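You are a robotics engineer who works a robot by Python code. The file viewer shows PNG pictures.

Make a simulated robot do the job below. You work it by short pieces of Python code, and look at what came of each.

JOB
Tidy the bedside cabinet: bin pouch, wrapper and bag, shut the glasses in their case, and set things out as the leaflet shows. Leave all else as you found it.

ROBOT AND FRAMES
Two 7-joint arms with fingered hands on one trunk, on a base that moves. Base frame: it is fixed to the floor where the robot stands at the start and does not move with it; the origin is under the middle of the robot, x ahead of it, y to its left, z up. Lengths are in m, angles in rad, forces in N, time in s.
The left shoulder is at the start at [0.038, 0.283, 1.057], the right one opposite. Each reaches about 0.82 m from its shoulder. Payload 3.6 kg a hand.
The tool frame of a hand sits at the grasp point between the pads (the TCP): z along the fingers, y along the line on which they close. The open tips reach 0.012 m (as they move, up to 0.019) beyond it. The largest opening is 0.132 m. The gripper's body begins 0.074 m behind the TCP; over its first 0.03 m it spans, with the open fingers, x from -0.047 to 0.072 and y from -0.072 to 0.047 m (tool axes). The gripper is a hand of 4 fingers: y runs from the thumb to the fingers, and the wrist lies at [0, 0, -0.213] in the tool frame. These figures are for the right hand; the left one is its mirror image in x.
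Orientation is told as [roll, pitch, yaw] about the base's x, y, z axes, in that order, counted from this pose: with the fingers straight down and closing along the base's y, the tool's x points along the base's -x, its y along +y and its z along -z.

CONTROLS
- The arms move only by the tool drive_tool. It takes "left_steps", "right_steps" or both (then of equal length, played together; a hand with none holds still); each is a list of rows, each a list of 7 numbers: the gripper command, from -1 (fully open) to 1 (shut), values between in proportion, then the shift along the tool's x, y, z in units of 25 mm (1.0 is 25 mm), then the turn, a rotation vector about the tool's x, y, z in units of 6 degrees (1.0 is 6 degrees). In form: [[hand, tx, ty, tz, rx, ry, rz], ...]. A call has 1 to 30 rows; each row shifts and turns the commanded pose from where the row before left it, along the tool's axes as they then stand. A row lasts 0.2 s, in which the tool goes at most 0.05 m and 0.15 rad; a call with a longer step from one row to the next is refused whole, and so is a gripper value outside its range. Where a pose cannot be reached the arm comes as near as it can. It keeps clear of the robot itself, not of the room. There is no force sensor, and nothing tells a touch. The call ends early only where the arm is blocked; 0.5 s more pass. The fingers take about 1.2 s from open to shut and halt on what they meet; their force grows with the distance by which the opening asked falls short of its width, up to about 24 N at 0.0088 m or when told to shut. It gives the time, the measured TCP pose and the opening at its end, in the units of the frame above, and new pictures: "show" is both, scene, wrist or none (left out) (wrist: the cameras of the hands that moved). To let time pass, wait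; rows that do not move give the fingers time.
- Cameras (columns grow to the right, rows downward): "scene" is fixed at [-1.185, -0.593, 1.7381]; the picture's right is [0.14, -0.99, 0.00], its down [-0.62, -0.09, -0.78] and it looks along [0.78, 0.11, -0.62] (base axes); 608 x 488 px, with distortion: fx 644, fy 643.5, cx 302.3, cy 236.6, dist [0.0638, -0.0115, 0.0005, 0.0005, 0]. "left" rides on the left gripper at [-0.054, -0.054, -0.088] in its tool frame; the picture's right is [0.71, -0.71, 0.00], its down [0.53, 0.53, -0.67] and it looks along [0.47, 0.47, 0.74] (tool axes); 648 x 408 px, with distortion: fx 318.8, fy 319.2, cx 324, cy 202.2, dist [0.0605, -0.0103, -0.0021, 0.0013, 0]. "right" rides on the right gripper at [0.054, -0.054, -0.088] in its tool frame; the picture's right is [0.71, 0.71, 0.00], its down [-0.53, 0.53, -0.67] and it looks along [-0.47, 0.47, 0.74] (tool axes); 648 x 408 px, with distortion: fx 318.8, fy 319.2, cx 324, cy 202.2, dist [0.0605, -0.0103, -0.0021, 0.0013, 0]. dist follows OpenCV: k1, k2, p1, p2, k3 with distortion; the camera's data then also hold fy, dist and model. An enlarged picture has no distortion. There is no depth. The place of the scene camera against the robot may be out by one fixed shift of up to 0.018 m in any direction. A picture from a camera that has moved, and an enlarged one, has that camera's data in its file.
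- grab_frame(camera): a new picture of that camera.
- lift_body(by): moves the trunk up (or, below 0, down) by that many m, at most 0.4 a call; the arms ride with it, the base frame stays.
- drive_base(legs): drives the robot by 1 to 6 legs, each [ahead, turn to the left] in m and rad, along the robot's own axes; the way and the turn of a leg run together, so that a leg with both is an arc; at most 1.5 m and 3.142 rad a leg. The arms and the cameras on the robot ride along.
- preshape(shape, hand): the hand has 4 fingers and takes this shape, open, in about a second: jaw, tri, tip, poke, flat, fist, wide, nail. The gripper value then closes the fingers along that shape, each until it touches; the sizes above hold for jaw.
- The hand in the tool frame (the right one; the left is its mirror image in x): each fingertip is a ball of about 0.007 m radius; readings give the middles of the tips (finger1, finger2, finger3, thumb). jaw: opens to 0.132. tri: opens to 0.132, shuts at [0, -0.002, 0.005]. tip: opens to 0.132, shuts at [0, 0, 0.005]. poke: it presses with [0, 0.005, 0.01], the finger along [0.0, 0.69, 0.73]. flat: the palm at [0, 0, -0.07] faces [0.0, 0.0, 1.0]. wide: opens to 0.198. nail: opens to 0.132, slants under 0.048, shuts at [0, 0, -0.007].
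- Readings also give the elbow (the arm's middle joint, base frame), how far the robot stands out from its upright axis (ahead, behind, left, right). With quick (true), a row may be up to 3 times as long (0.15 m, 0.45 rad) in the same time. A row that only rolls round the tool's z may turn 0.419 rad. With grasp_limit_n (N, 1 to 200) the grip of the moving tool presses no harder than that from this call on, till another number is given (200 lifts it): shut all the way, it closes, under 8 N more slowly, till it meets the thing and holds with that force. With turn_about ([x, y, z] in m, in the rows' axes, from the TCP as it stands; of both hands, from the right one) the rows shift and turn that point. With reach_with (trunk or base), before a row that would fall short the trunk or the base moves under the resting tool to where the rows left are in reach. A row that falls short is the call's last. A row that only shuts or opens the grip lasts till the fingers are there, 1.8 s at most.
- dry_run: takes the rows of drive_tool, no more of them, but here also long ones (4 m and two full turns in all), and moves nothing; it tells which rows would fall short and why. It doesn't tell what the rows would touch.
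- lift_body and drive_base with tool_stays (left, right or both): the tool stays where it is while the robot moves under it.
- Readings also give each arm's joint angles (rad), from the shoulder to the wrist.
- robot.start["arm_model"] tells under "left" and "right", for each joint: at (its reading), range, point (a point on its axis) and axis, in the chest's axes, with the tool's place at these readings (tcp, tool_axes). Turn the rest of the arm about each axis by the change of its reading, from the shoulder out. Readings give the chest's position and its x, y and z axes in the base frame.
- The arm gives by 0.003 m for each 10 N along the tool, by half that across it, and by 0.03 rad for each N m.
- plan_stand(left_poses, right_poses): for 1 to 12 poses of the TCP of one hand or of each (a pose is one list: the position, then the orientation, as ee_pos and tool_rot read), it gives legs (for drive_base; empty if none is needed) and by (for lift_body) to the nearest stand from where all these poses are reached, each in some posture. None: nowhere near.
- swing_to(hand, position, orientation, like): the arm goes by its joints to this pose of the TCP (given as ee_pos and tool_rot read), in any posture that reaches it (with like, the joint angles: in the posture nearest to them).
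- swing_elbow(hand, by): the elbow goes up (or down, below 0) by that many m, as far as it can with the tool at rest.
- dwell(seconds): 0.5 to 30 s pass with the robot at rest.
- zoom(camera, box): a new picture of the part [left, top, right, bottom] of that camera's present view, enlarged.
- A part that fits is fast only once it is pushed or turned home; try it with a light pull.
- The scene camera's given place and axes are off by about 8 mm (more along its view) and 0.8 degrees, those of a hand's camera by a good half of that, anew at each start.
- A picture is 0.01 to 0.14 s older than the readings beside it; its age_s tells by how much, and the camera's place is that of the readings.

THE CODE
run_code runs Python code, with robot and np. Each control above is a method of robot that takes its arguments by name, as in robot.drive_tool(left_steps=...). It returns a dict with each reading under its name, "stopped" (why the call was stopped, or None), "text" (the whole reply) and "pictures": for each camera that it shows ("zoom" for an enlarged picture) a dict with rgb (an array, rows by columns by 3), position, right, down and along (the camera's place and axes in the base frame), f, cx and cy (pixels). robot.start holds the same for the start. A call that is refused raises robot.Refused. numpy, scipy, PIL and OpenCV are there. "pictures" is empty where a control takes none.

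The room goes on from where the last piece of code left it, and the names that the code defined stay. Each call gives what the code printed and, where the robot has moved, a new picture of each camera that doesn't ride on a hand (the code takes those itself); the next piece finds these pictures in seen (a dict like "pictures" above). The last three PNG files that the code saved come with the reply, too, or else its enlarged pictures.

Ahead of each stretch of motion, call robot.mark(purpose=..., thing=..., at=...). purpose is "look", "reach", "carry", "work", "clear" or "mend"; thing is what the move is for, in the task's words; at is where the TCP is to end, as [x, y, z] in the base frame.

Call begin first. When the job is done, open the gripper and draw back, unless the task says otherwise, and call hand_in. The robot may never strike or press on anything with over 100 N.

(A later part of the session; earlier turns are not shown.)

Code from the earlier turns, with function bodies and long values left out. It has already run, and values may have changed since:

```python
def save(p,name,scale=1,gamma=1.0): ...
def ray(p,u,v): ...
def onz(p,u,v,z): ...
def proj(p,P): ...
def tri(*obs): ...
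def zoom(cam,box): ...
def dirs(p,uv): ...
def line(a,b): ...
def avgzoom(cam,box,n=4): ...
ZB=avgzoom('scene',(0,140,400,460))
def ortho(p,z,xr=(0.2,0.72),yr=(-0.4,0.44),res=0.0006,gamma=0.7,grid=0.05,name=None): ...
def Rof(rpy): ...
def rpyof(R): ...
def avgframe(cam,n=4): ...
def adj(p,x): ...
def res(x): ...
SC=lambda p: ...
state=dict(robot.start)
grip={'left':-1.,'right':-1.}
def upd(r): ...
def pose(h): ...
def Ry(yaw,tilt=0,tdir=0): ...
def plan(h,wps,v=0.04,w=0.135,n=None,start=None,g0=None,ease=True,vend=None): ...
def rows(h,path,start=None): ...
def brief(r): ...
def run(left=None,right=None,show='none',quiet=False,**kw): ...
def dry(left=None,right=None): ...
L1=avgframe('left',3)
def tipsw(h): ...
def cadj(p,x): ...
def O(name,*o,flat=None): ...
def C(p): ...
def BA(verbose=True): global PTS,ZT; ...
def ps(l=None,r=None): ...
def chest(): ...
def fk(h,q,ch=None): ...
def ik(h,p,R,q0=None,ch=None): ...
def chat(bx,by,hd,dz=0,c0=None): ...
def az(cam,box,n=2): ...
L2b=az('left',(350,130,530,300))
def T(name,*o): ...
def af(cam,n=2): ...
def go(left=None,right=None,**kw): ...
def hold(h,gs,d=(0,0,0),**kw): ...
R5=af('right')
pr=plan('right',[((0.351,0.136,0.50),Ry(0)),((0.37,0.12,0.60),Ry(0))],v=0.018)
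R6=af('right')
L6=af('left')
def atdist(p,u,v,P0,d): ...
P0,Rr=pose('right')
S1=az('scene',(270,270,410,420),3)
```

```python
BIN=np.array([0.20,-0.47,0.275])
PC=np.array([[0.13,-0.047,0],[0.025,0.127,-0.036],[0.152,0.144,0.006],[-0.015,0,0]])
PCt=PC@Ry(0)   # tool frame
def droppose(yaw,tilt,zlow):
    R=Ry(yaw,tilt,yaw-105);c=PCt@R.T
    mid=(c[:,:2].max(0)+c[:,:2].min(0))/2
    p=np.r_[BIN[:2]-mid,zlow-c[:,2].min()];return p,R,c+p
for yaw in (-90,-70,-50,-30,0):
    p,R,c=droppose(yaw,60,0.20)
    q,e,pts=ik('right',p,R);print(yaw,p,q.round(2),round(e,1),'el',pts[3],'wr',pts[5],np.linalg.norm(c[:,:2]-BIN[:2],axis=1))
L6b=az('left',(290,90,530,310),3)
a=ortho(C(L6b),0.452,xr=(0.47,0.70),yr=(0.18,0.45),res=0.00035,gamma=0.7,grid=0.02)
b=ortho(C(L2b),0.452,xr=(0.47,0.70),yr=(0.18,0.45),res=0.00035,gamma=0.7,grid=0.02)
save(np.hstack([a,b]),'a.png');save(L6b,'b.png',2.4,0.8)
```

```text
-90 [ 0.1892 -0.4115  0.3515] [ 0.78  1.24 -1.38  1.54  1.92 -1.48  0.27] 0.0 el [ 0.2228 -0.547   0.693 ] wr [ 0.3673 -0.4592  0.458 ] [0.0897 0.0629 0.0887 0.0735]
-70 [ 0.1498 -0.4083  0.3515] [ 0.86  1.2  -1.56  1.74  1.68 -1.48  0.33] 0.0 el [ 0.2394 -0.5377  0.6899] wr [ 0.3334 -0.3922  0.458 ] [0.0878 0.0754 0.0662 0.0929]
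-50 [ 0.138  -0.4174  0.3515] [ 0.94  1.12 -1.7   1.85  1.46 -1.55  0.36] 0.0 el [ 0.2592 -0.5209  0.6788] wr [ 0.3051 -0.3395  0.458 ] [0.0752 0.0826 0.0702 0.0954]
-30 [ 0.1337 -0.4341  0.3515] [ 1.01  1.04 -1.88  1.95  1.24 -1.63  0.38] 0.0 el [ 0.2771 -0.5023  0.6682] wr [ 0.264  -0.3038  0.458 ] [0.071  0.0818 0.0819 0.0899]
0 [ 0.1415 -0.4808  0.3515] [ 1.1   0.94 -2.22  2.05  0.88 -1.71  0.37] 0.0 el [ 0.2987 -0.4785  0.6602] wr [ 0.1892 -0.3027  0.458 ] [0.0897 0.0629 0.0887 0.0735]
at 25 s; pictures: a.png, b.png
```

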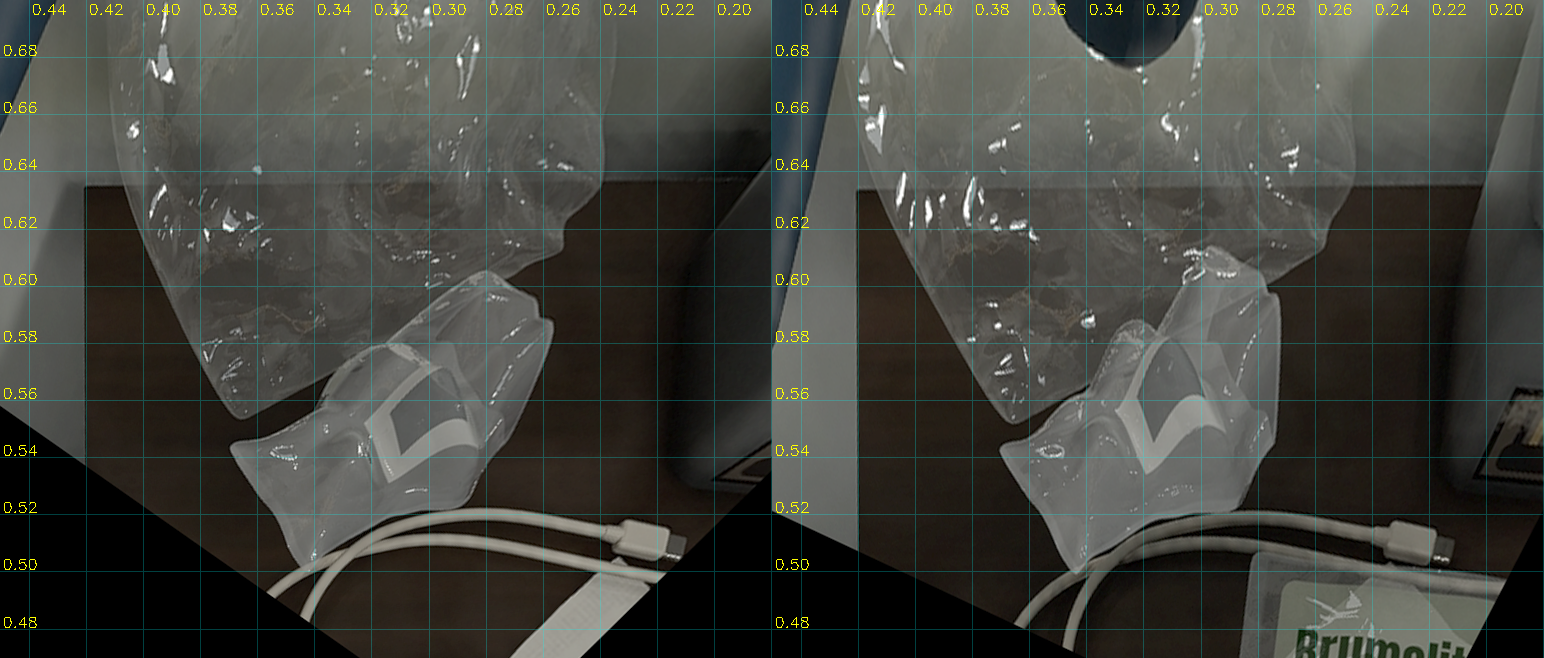

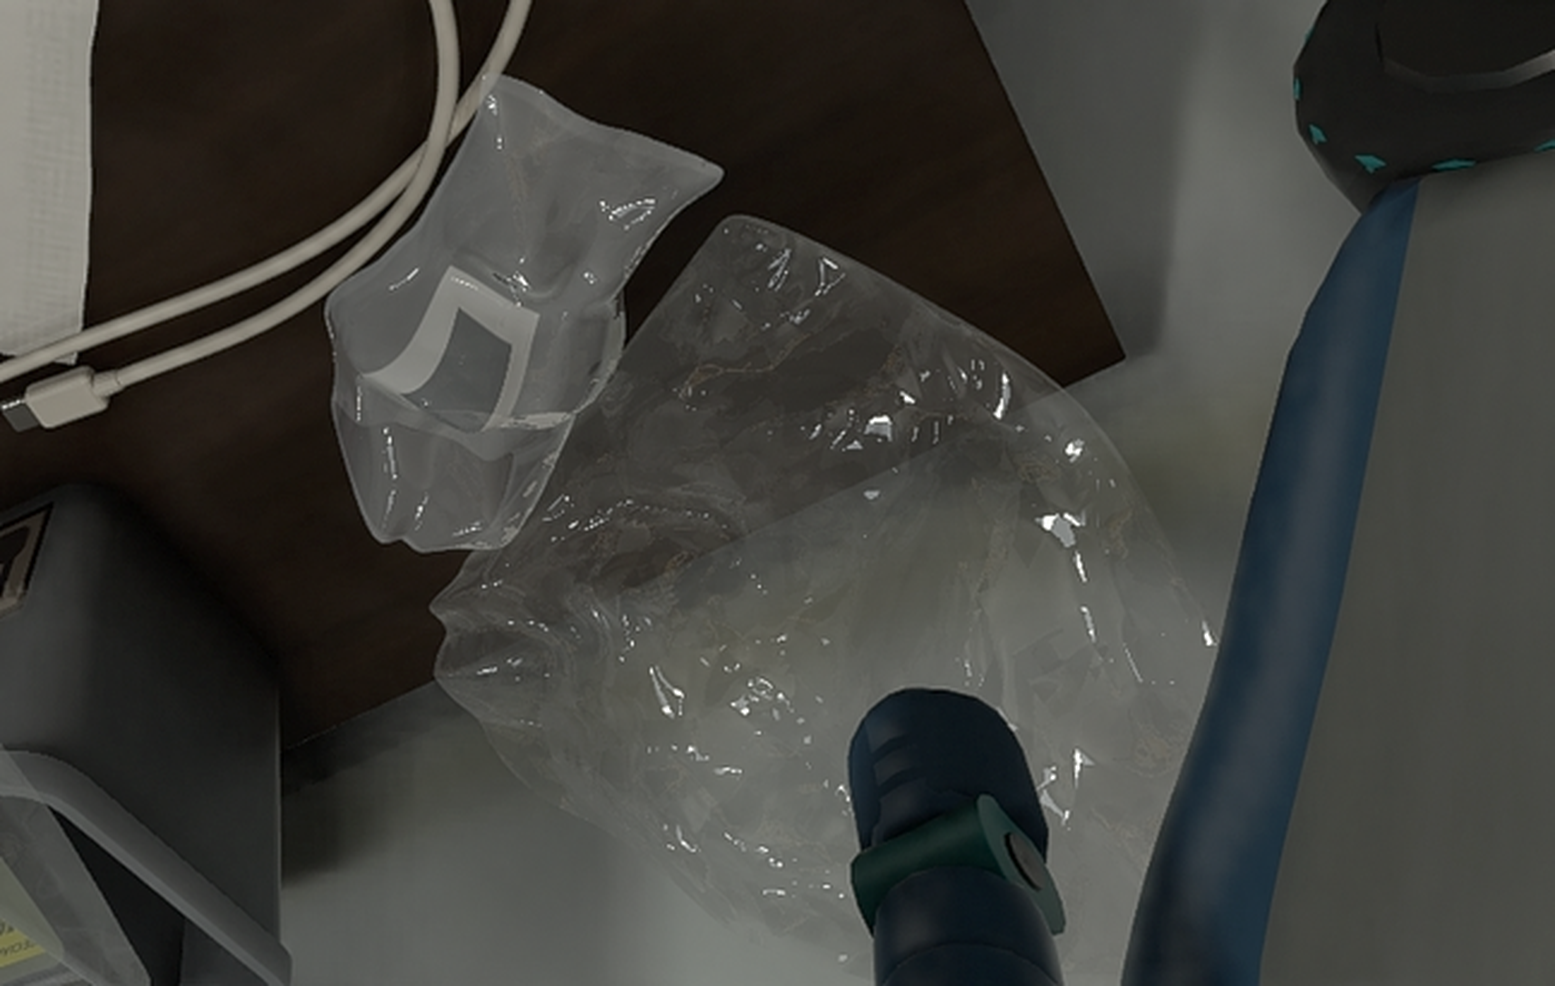

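```python
pd,Rd,c=droppose(-50,60,0.21)
pd=pd+[0.006,-0.008,0]
robot.mark(purpose='carry',thing='pouch',at=pd.tolist())
pr=plan('right',[((0.35,0.03,0.635),Ry(-3)),((0.32,-0.22,0.63),Ry(-30,10,-135)),((0.20,-0.41,0.53),Ry(-50,42,-155)),((pd[0],pd[1],0.45),Rd),(pd,Rd)])
print(len(pr))
r=go(right=pr)
R7=af('right');save(R7,'a.png',1.5,0.7);S2=az('scene',(250,220,410,400),2);save(S2,'b.png',2,0.5)
```

```text
22
left [0.4495, 0.3595, 0.62] [0.003, 0.008, -2.969] w 0.1319 q [1.04, 1.471, -0.538, 2.101, 1.593, -1.682, -0.515] el [0.2453, 0.5599, 0.8015]
right [0.1442, -0.4261, 0.3625] [-1.035, 0.223, -1.004] w 0.0126 q [0.73, 1.164, -1.379, 1.888, 1.367, -1.749, 0.326] el [0.2189, -0.5382, 0.6685]
t 29.4 chest [0.0713, 0.0004, 0.8087] base [0.0049, 0.0011, -0.002] stopped None
right err mm [ 0.2 -0.7  1. ] deg [-0.2  0.  -0.1]
at 30 s; pictures: scene, a.png, b.png
```

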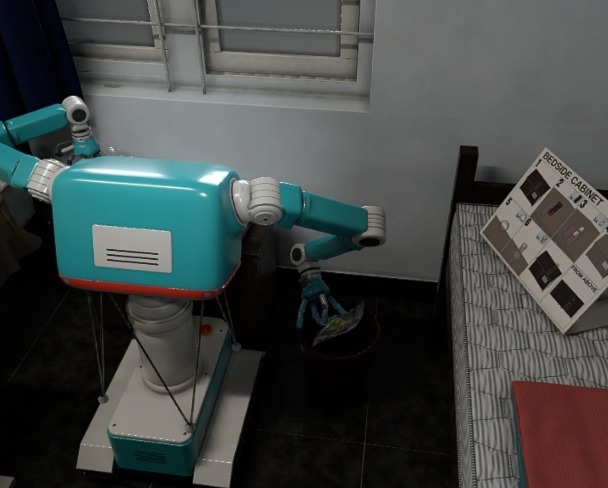

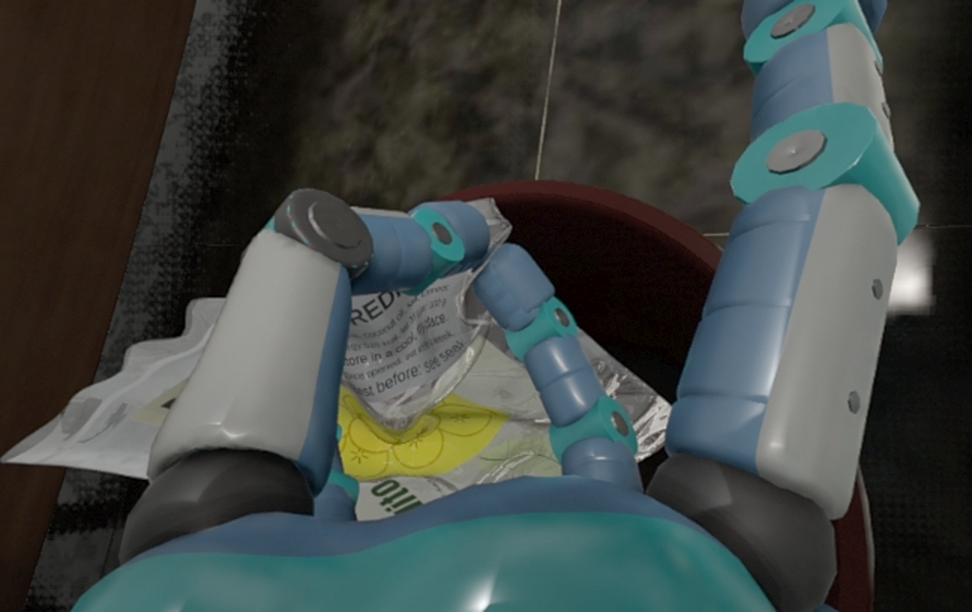

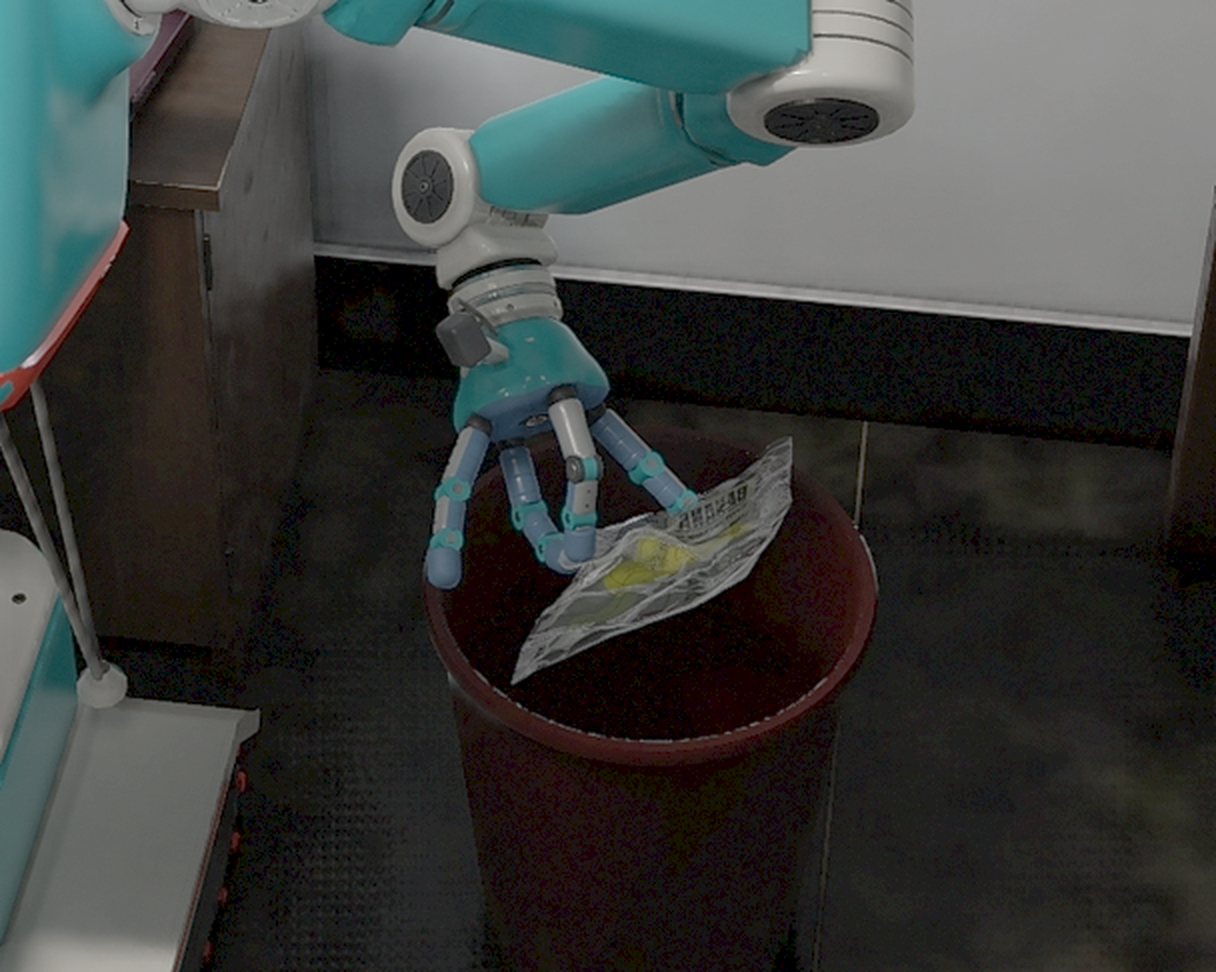

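```python
robot.mark(purpose='clear',thing='pouch',at=pose('right')[0].tolist())
r=hold('right',[-0.2])
R7=af('right');save(R7,'a.png',1.5,0.6);S2=az('scene',(250,220,410,400),2);save(S2,'b.png',1.5,0.5)
def onx(p,u,v,x):
    o,d=ray(C(p),u,v);return o+d*(x-o[0])/d[0]
for uv in ((1015,508),(900,500),(790,480),(750,410)): print(uv,onx(L1,uv[0]/2,uv[1]/2,0.655))
for uv in ((720,920),(560,800),(440,680),(1215,640),(1080,410)): print(uv,onx(L6b,uv[0]/2.4,uv[1]/2.4,0.655))
```

```text
left [0.4495, 0.3594, 0.6199] [0.003, 0.008, -2.969] w 0.1319 q [1.04, 1.47, -0.538, 2.101, 1.593, -1.682, -0.515] el [0.2446, 0.5643, 0.8006]
right [0.1436, -0.4269, 0.3623] [-1.033, 0.223, -1.002] w 0.0791 q [0.73, 1.166, -1.379, 1.894, 1.367, -1.747, 0.328] el [0.2201, -0.5398, 0.6707]
t 30.8 chest [0.0713, 0.0004, 0.8087] base [0.0049, 0.0011, -0.002] stopped None
[[0.0946, 0.0003, -0.0083], [-0.0005, 0.046, 0.0053], [-0.0951, -0.0002, -0.009], [0.0, -0.0458, 0.0053]]
(1015, 508) [0.655  0.3972 0.5858]
(900, 500) [0.655  0.3358 0.5586]
(790, 480) [0.655  0.2656 0.5148]
(750, 410) [0.655  0.2444 0.4251]
(720, 920) [0.655  0.2983 0.5358]
(560, 800) [0.655  0.2632 0.4902]
(440, 680) [0.655  0.2292 0.4349]
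(1215, 640) [0.655  0.4095 0.5133]
(1080, 410) [0.655  0.4085 0.441 ]
at 31 s; pictures: scene, a.png, b.png
```

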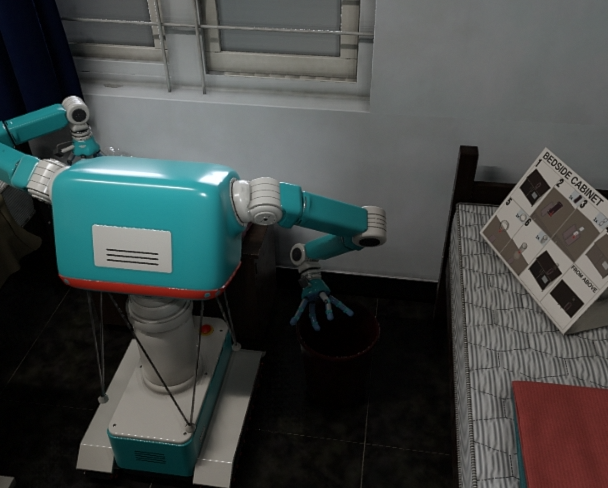

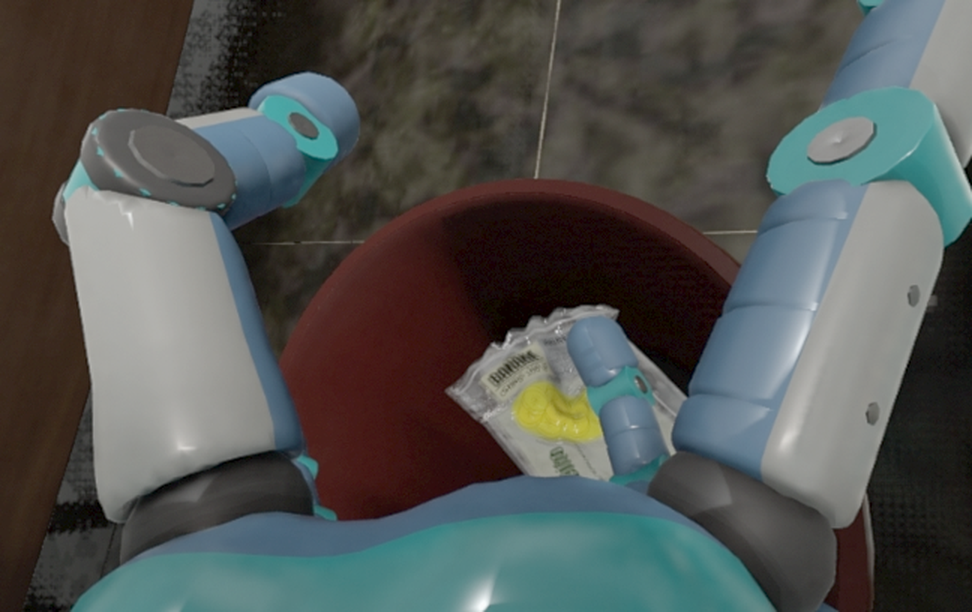

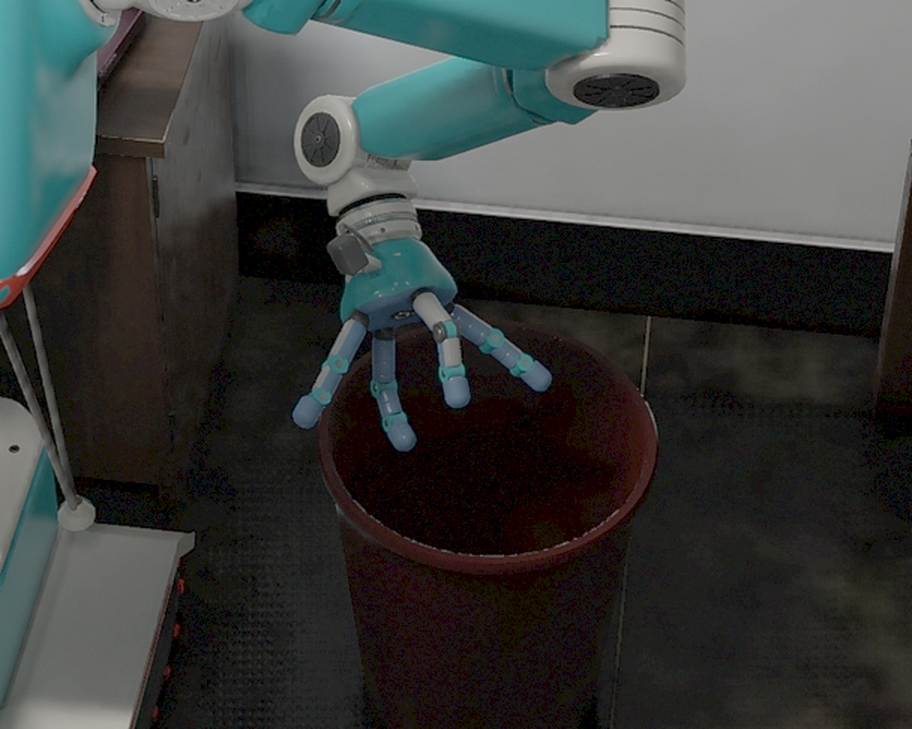

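```python
for n,a,b in (('labL',(497,366),(360,375)),('labR',(671,334),(538,314)),('labB',(622,436),(495,428)),('D',(484,524),(383,541)),('E',(605,541),(505,545)),('C2',(440,290),(327,303)),('bagF',(840,264),(737,215)),('bagL',(443,587),(431,606))):
    T(n,(L2b,2.4,*a),(L6b,2.4,*b))
robot.mark(purpose='reach',thing='wrapper',at=[0.543,0.307,0.47])
pr=plan('right',[((0.19,-0.41,0.47),Ry(-45,45,-155),-0.6),((0.33,-0.33,0.58),Ry(-20),-1)])
pl=plan('left',[((0.51,0.325,0.585),Ry(-158),-0.7),((0.535,0.31,0.535),Ry(-152),-0.3)],n=len(pr))
r=go(left=pl,right=pr)
L8=af('left');save(L8,'a.png',2,0.8)
```

```text
labL [0.5281 0.2942 0.4762] [0.0006, 0.0006]
labR [0.5387 0.329  0.4719] [0.0005, 0.0005]
labB [0.5462 0.3134 0.4884] [0.0004, 0.0004]
D [0.5553 0.2805 0.4921] [0.0006, 0.0006]
E [0.5656 0.3028 0.4975] [0.0008, 0.0008]
C2 [0.5261 0.2865 0.4484] [0.0002, 0.0002]
bagF [0.5571 0.3672 0.4473] [0.0004, 0.0004]
bagL [0.6047 0.2596 0.4607] [0.0005, 0.0005]
NOT RUN 11 right hand would fall short: row 7, 8 (row 7: joint 4, 6 at its end (1 is at the shoulder); short by 0.007 m and 0.035 rad; another posture of the arm reaches the last pose; with reach_with the robot looks for a place from which the rows are in reach)
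left fingertips at the last pose, as now bent (base frame): [[0.47, 0.276, 0.53], [0.569, 0.246, 0.53], [0.599, 0.345, 0.53], [0.5, 0.375, 0.53]]
right fingertips at the last pose, as now bent (base frame): [[0.242, -0.296, 0.589], [0.347, -0.285, 0.576], [0.421, -0.362, 0.589], [0.315, -0.373, 0.575]]
at 31 s; pictures: scene, a.png
```

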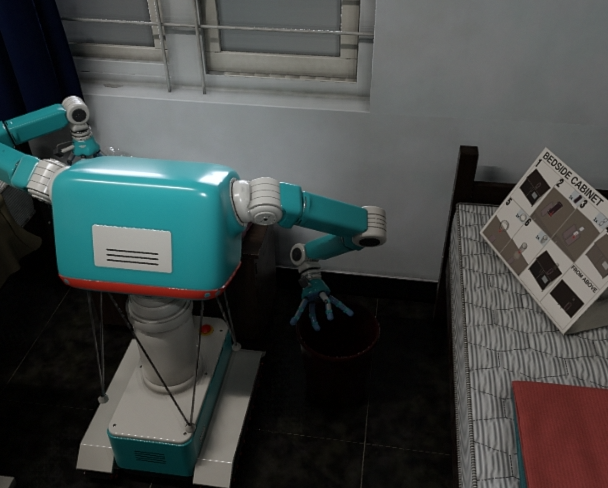

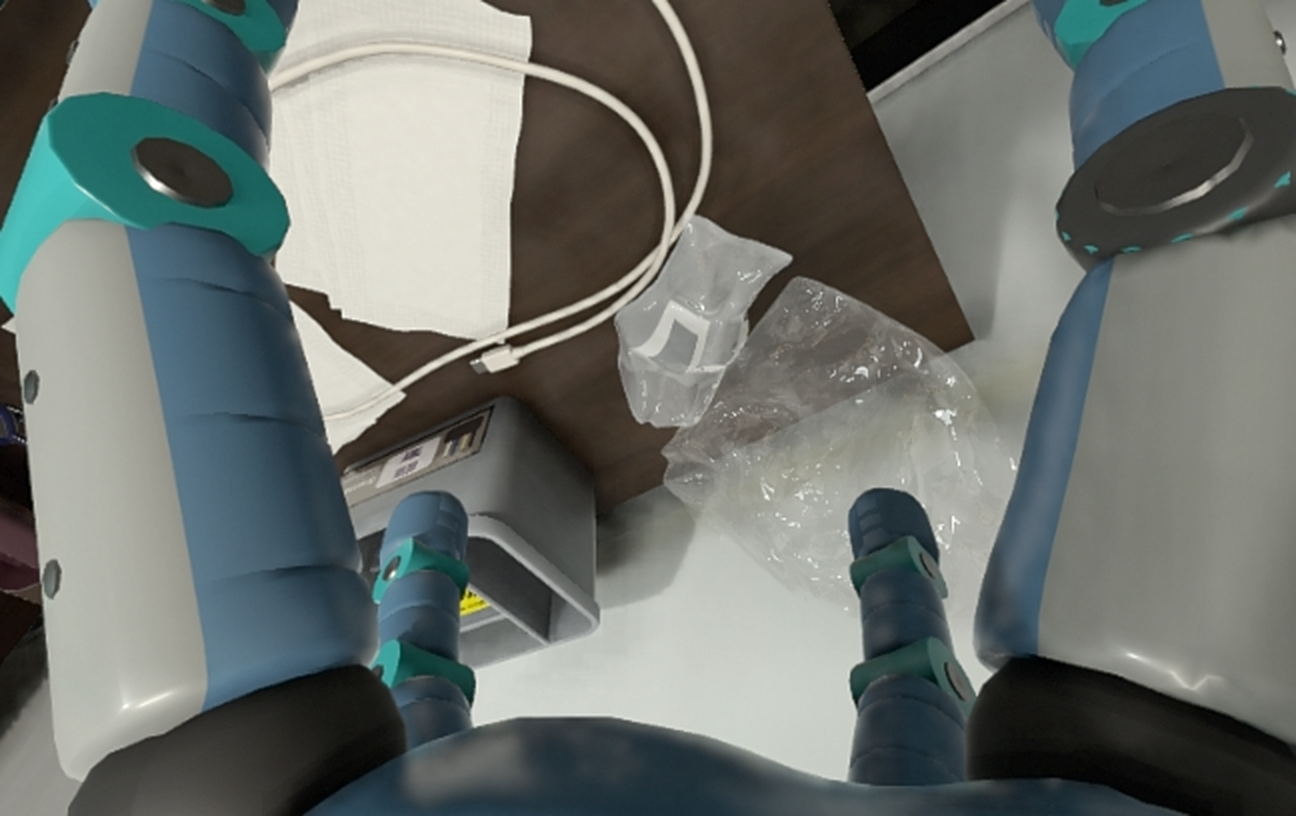

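```python
pr=plan('right',[((0.25,-0.43,0.43),Ry(-45,40,-155),-0.6),((0.40,-0.34,0.55),Ry(-20),-1)])
pl=plan('left',[((0.51,0.325,0.59),Ry(-158),-0.7),((0.54,0.308,0.54),Ry(-152),-0.3)],n=len(pr))
r=go(left=pl,right=pr)
L8=af('left');save(L8,'a.png',2,0.8)
```

```text
left [0.5399, 0.3092, 0.541] [-0.002, -0.005, -2.657] w 0.0842 q [1.182, 1.087, -0.745, 1.733, 1.321, -1.689, -0.278] el [0.323, 0.4935, 0.7288]
right [0.4002, -0.3385, 0.553] [0.004, 0.008, -0.349] w 0.131 q [1.094, 1.566, -0.888, 2.297, 1.492, -1.396, -0.187] el [0.2327, -0.5676, 0.8181]
t 33.9 chest [0.0714, 0.0004, 0.8087] base [0.0049, 0.0011, -0.002] stopped None
left err mm [-0.1  1.2  1. ] deg [-0.   0.3 -0.2]
right err mm [0.2 1.5 3. ] deg [0.4 0.4 0. ]
at 34 s; pictures: scene, a.png
```

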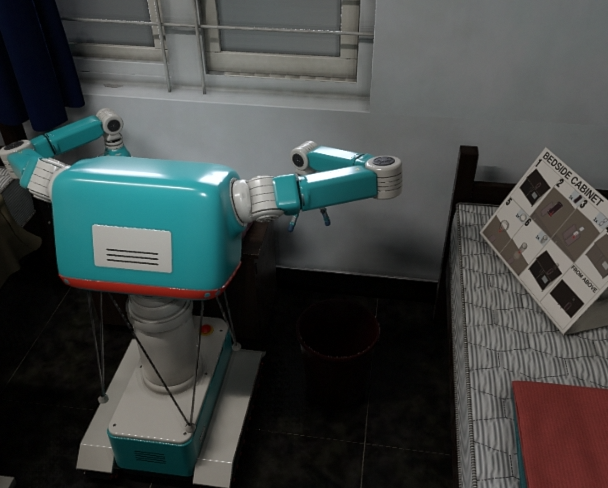

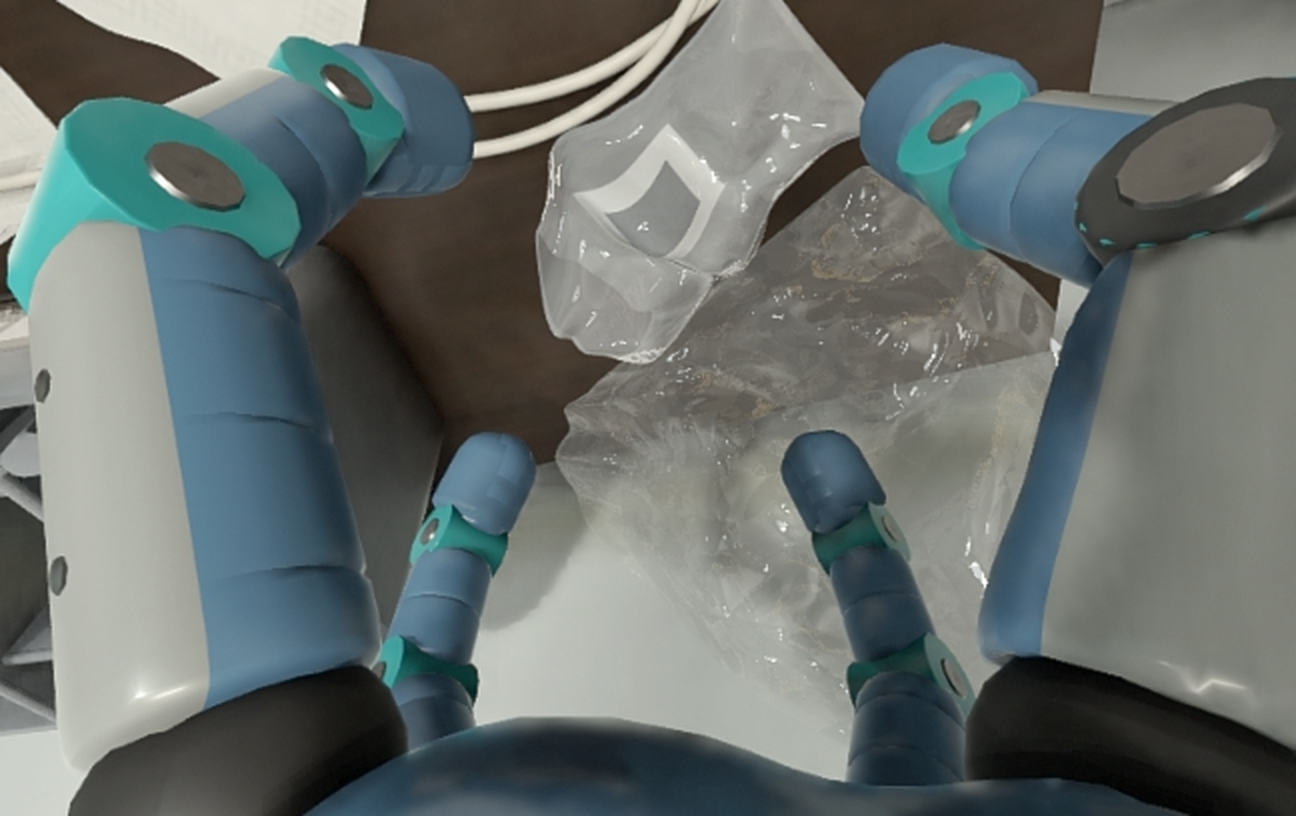

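```python
pl=plan('left',[((0.545,0.304,0.505),Ry(-152),-0.05),((0.545,0.304,0.474),Ry(-152),0.0)],v=0.02)
r=go(left=pl)
L9=af('left',1);save(L9,'a.png',1.5,0.8)
r=hold('left',[0.3,0.6,1,1])
L10=af('left',1);save(L10,'b.png',1.5,0.8)
```

```text
left [0.5445, 0.3042, 0.4721] [-0.002, 0.003, -2.645] w 0.0654 q [1.108, 1.007, -0.806, 1.646, 1.206, -1.571, -0.304] el [0.3192, 0.4872, 0.7002]
right [0.4002, -0.3389, 0.5528] [0.002, 0.008, -0.349] w 0.131 q [1.093, 1.567, -0.888, 2.297, 1.492, -1.396, -0.187] el [0.2327, -0.5676, 0.8181]
t 35.2 chest [0.0715, 0.0004, 0.8087] base [0.0049, 0.0011, -0.002] stopped None
left err mm [-0.5  0.2 -1.9] deg [ 0.2 -0.1  0.5]
left [0.5444, 0.3041, 0.4723] [-0.002, 0.003, -2.647] w 0.0186 q [1.108, 1.007, -0.806, 1.648, 1.208, -1.571, -0.304] el [0.3217, 0.4821, 0.6986]
right [0.4002, -0.3388, 0.5527] [0.002, 0.008, -0.349] w 0.131 q [1.093, 1.566, -0.89, 2.297, 1.492, -1.396, -0.187] el [0.2327, -0.5676, 0.8181]
t 36.8 chest [0.0715, 0.0004, 0.8087] base [0.0049, 0.0011, -0.002] stopped None
[[-0.0182, -0.0003, 0.0045], [0.0, 0.0178, 0.0048], [0.0189, -0.0004, 0.0068], [0.0001, -0.0146, 0.0067]]
at 37 s; pictures: scene, a.png, b.png
```

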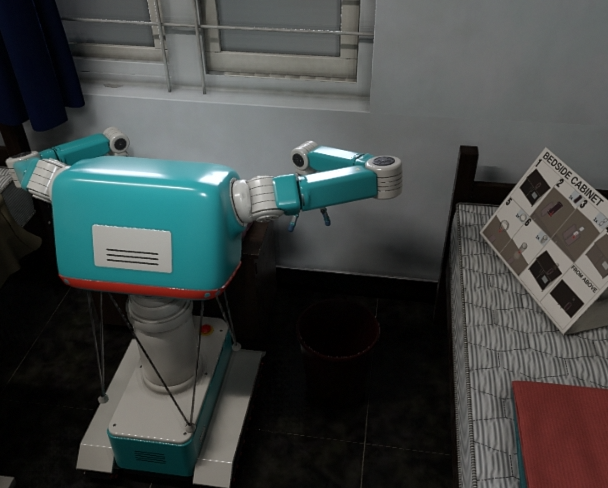

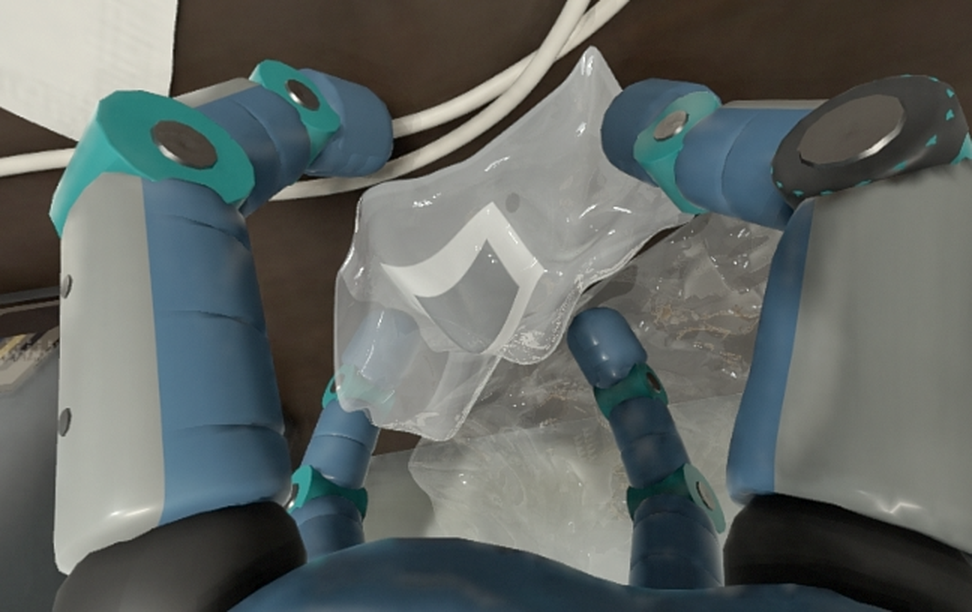

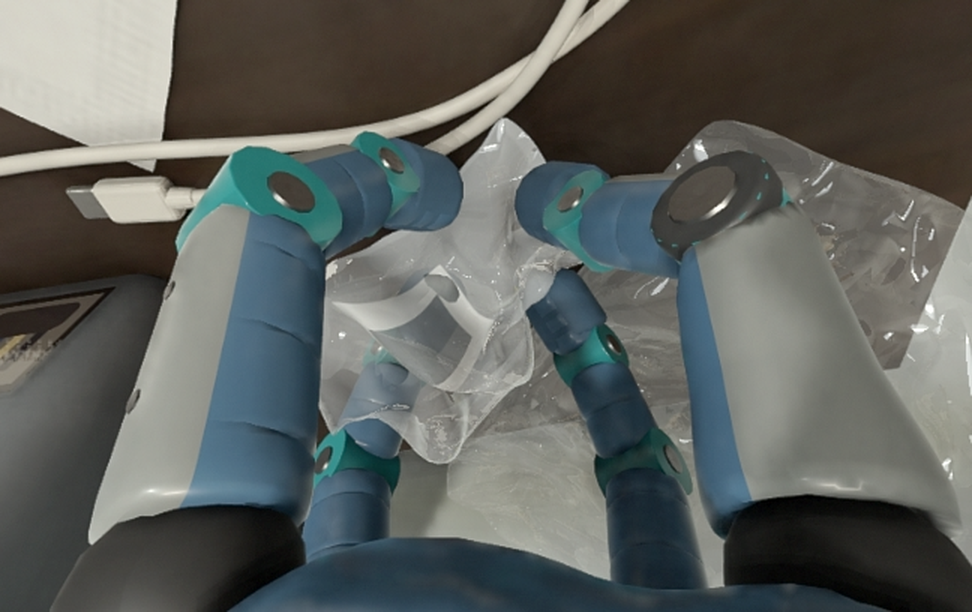

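```python
robot.mark(purpose='carry',thing='wrapper',at=[0.50,0.30,0.60])
pl=plan('left',[((0.54,0.304,0.52),Ry(-152)),((0.50,0.30,0.60),Ry(-160))],v=0.025)
r=go(left=pl);print(state['left_fingertips'])
L11=af('left',1);save(L11,'a.png',2,0.8)
R11=af('right',1);save(R11,'b.png',2,0.8)
```

```text
left [0.5008, 0.301, 0.6012] [-0.003, 0.001, -2.792] w 0.0 q [1.227, 1.187, -0.686, 1.936, 1.456, -1.778, -0.267] el [0.3152, 0.511, 0.7555]
right [0.4001, -0.3388, 0.5527] [0.002, 0.008, -0.349] w 0.131 q [1.093, 1.566, -0.89, 2.297, 1.492, -1.396, -0.187] el [0.2327, -0.5676, 0.8181]
t 38.6 chest [0.0714, 0.0004, 0.8087] base [0.0049, 0.0011, -0.002] stopped None
left err mm [0.8 1.  1.2] deg [0.2 0.  0. ]
[[-0.0048, -0.0007, 0.006], [0.0002, 0.008, 0.008], [0.0092, 0.0001, 0.0089], [-0.0007, -0.0044, 0.0076]]
at 39 s; pictures: scene, a.png, b.png
```

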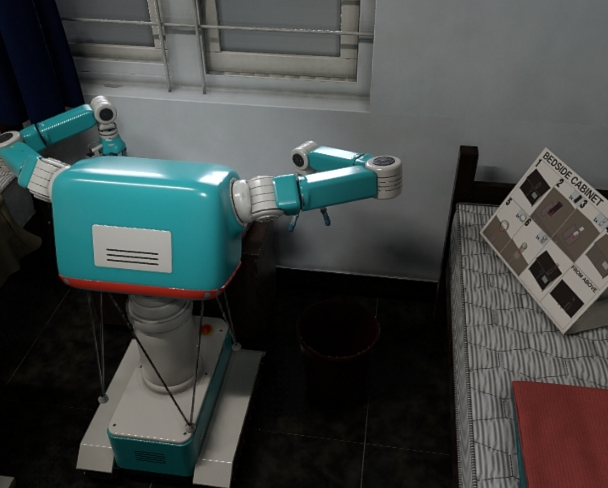

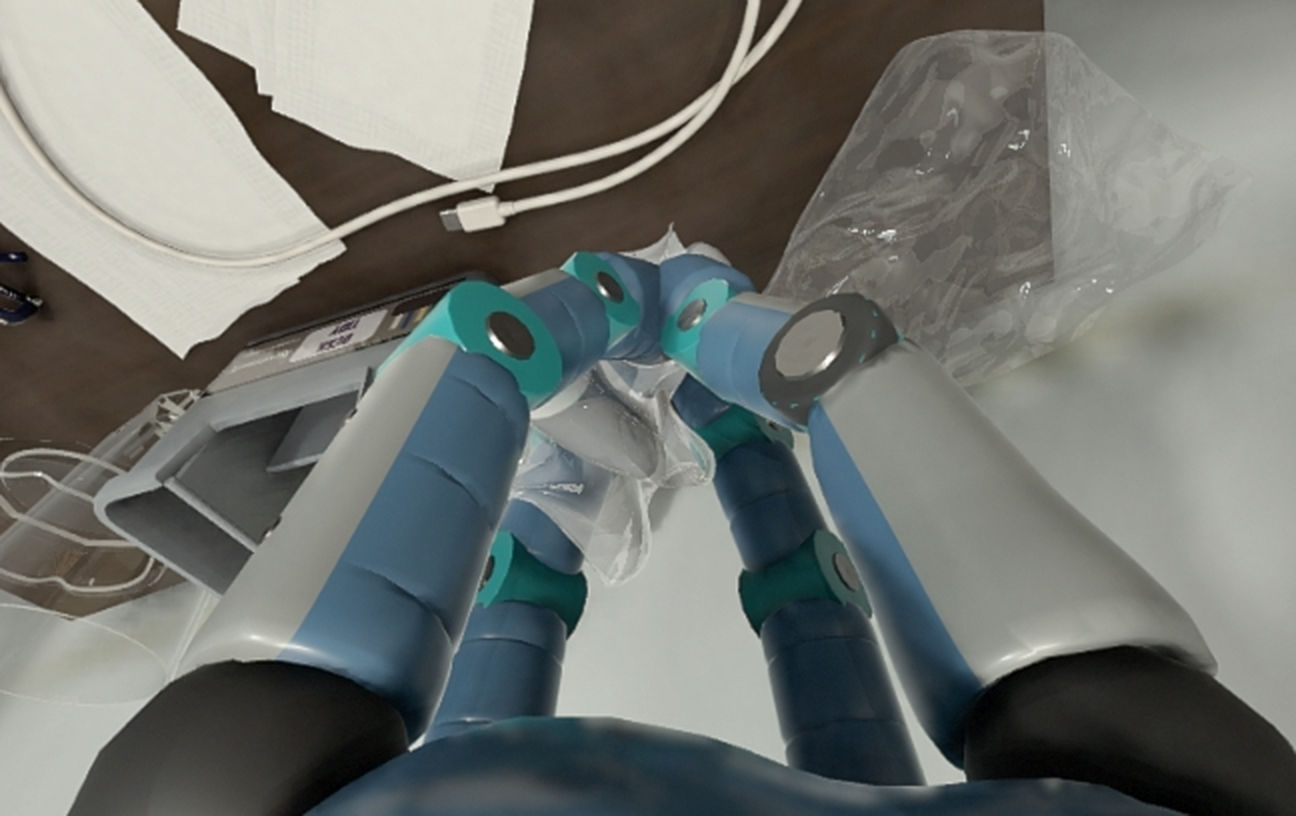

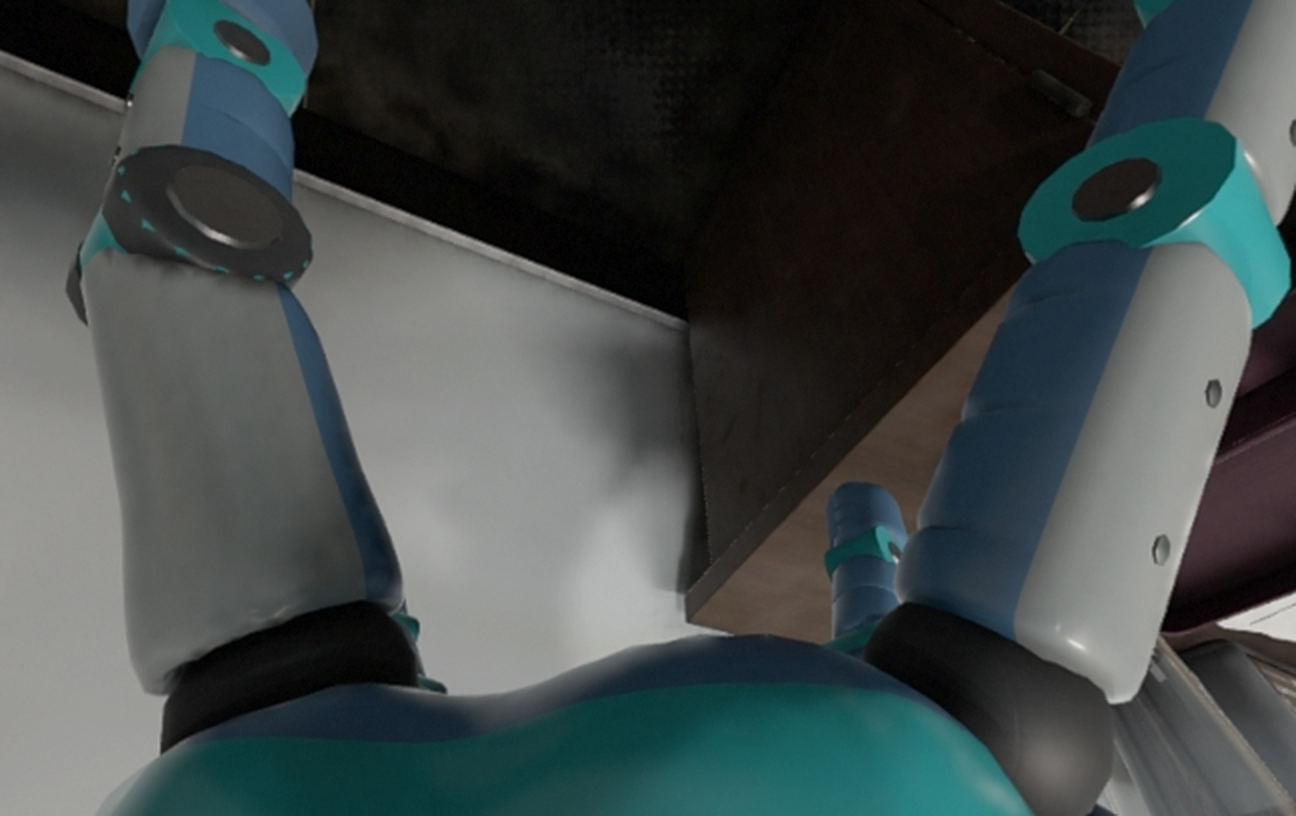

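```python
L12=az('left',(360,0,648,210),3);save(L12,'a.png',2.2,0.8)
L12f=af('left',1);print(np.abs(L12f['rgb'].astype(int)-L11['rgb']).mean())
ortho(C(L12),0.452,xr=(0.45,0.72),yr=(0.25,0.58),res=0.0004,gamma=0.8,grid=0.02,name='b.png')
def arc(s,th,b=None):
    x,y,h=state['robot x, y, heading'] if b is None else b
    return np.array([x+s/th*(np.sin(h+th)-np.sin(h)),y-s/th*(np.cos(h+th)-np.cos(h)),h+th])
for th in (-0.8,-0.95,-1.1):
    b=arc(-0.06,th)
    cl=max((lambda e:e[0]+0.25*np.cos(e[2])-0.232*np.sin(e[2]))(arc(-0.06*f,th*f)) for f in np.linspace(0.02,1,30))
    for tilt in (35,50):
        R=Ry(-160+np.degrees(th)-20,tilt,-90)
        q,e,pts=ik('left',np.array([0.205,-0.44,0.37]),R,ch=chat(b[0],b[1],np.degrees(b[2])))
        print(th,tilt,b,'corner x',round(cl,3),q.round(2),round(e,1),'el',pts[3])
```

```text
8.431823912692648
-0.8 35 [-0.0489  0.024  -0.802 ] corner x 0.3 [ 1.2   0.07 -1.19  1.19  0.42 -0.95 -0.11] 0.0 el [ 0.3337 -0.0644  0.5989]
-0.8 50 [-0.0489  0.024  -0.802 ] corner x 0.3 [ 1.    0.09 -1.12  1.28  0.05 -0.75 -0.04] 0.0 el [ 0.3238 -0.0179  0.5573]
-0.95 35 [-0.0464  0.0276 -0.952 ] corner x 0.307 [ 1.13  0.25 -1.18  1.39  0.36 -1.03 -0.12] 0.0 el [ 0.3686 -0.0838  0.5912]
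-0.95 50 [-0.0464  0.0276 -0.952 ] corner x 0.307 [ 0.95  0.26 -1.12  1.45 -0.02 -0.84 -0.03] 0.0 el [ 0.3608 -0.0378  0.5547]
-1.1 35 [-0.0437  0.031  -1.102 ] corner x 0.312 [ 1.07  0.42 -1.16  1.57  0.31 -1.09 -0.14] 0.0 el [ 0.3986 -0.1075  0.5894]
-1.1 50 [-0.0437  0.031  -1.102 ] corner x 0.312 [ 0.9   0.43 -1.13  1.61 -0.08 -0.93 -0.02] 0.0 el [ 0.3942 -0.0641  0.5585]
at 40 s; pictures: a.png, b.png
```

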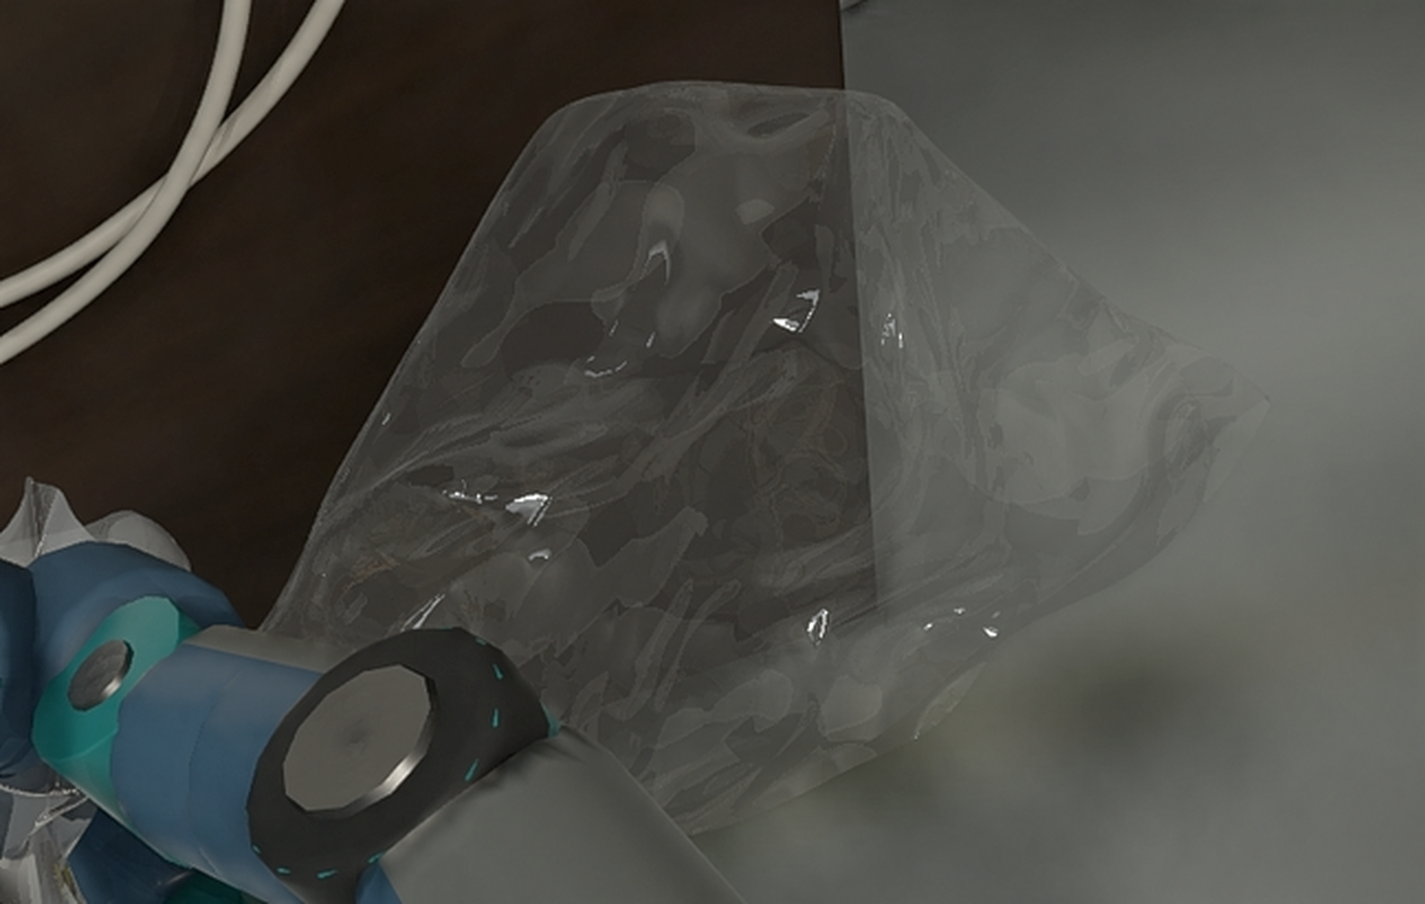

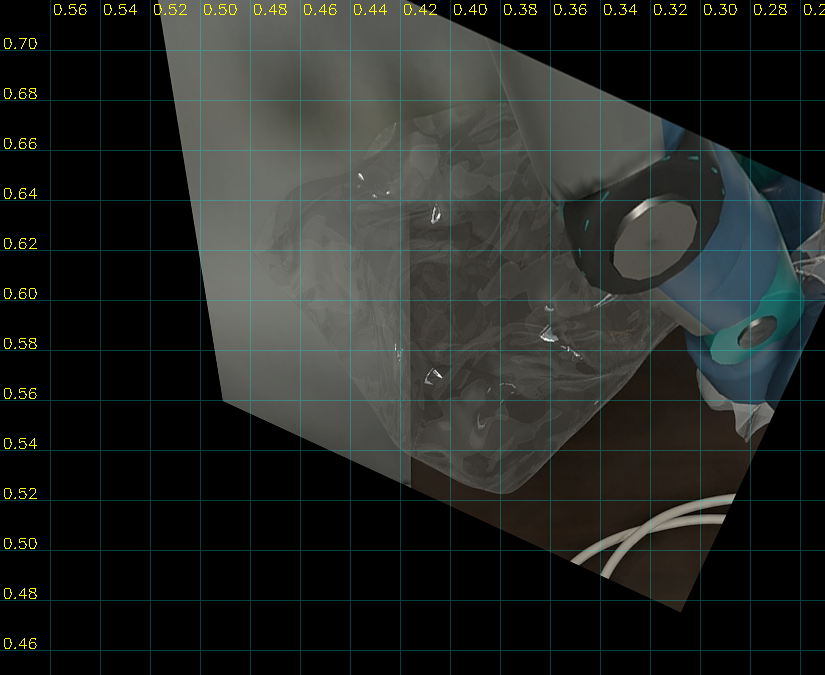

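```python
L13=af('left',2)
save(np.hstack([L11['rgb'][:220,360:],L13['rgb'][:220,360:]]),'a.png',2.6,0.8)
```

```text
at 40 s; pictures: a.png
```

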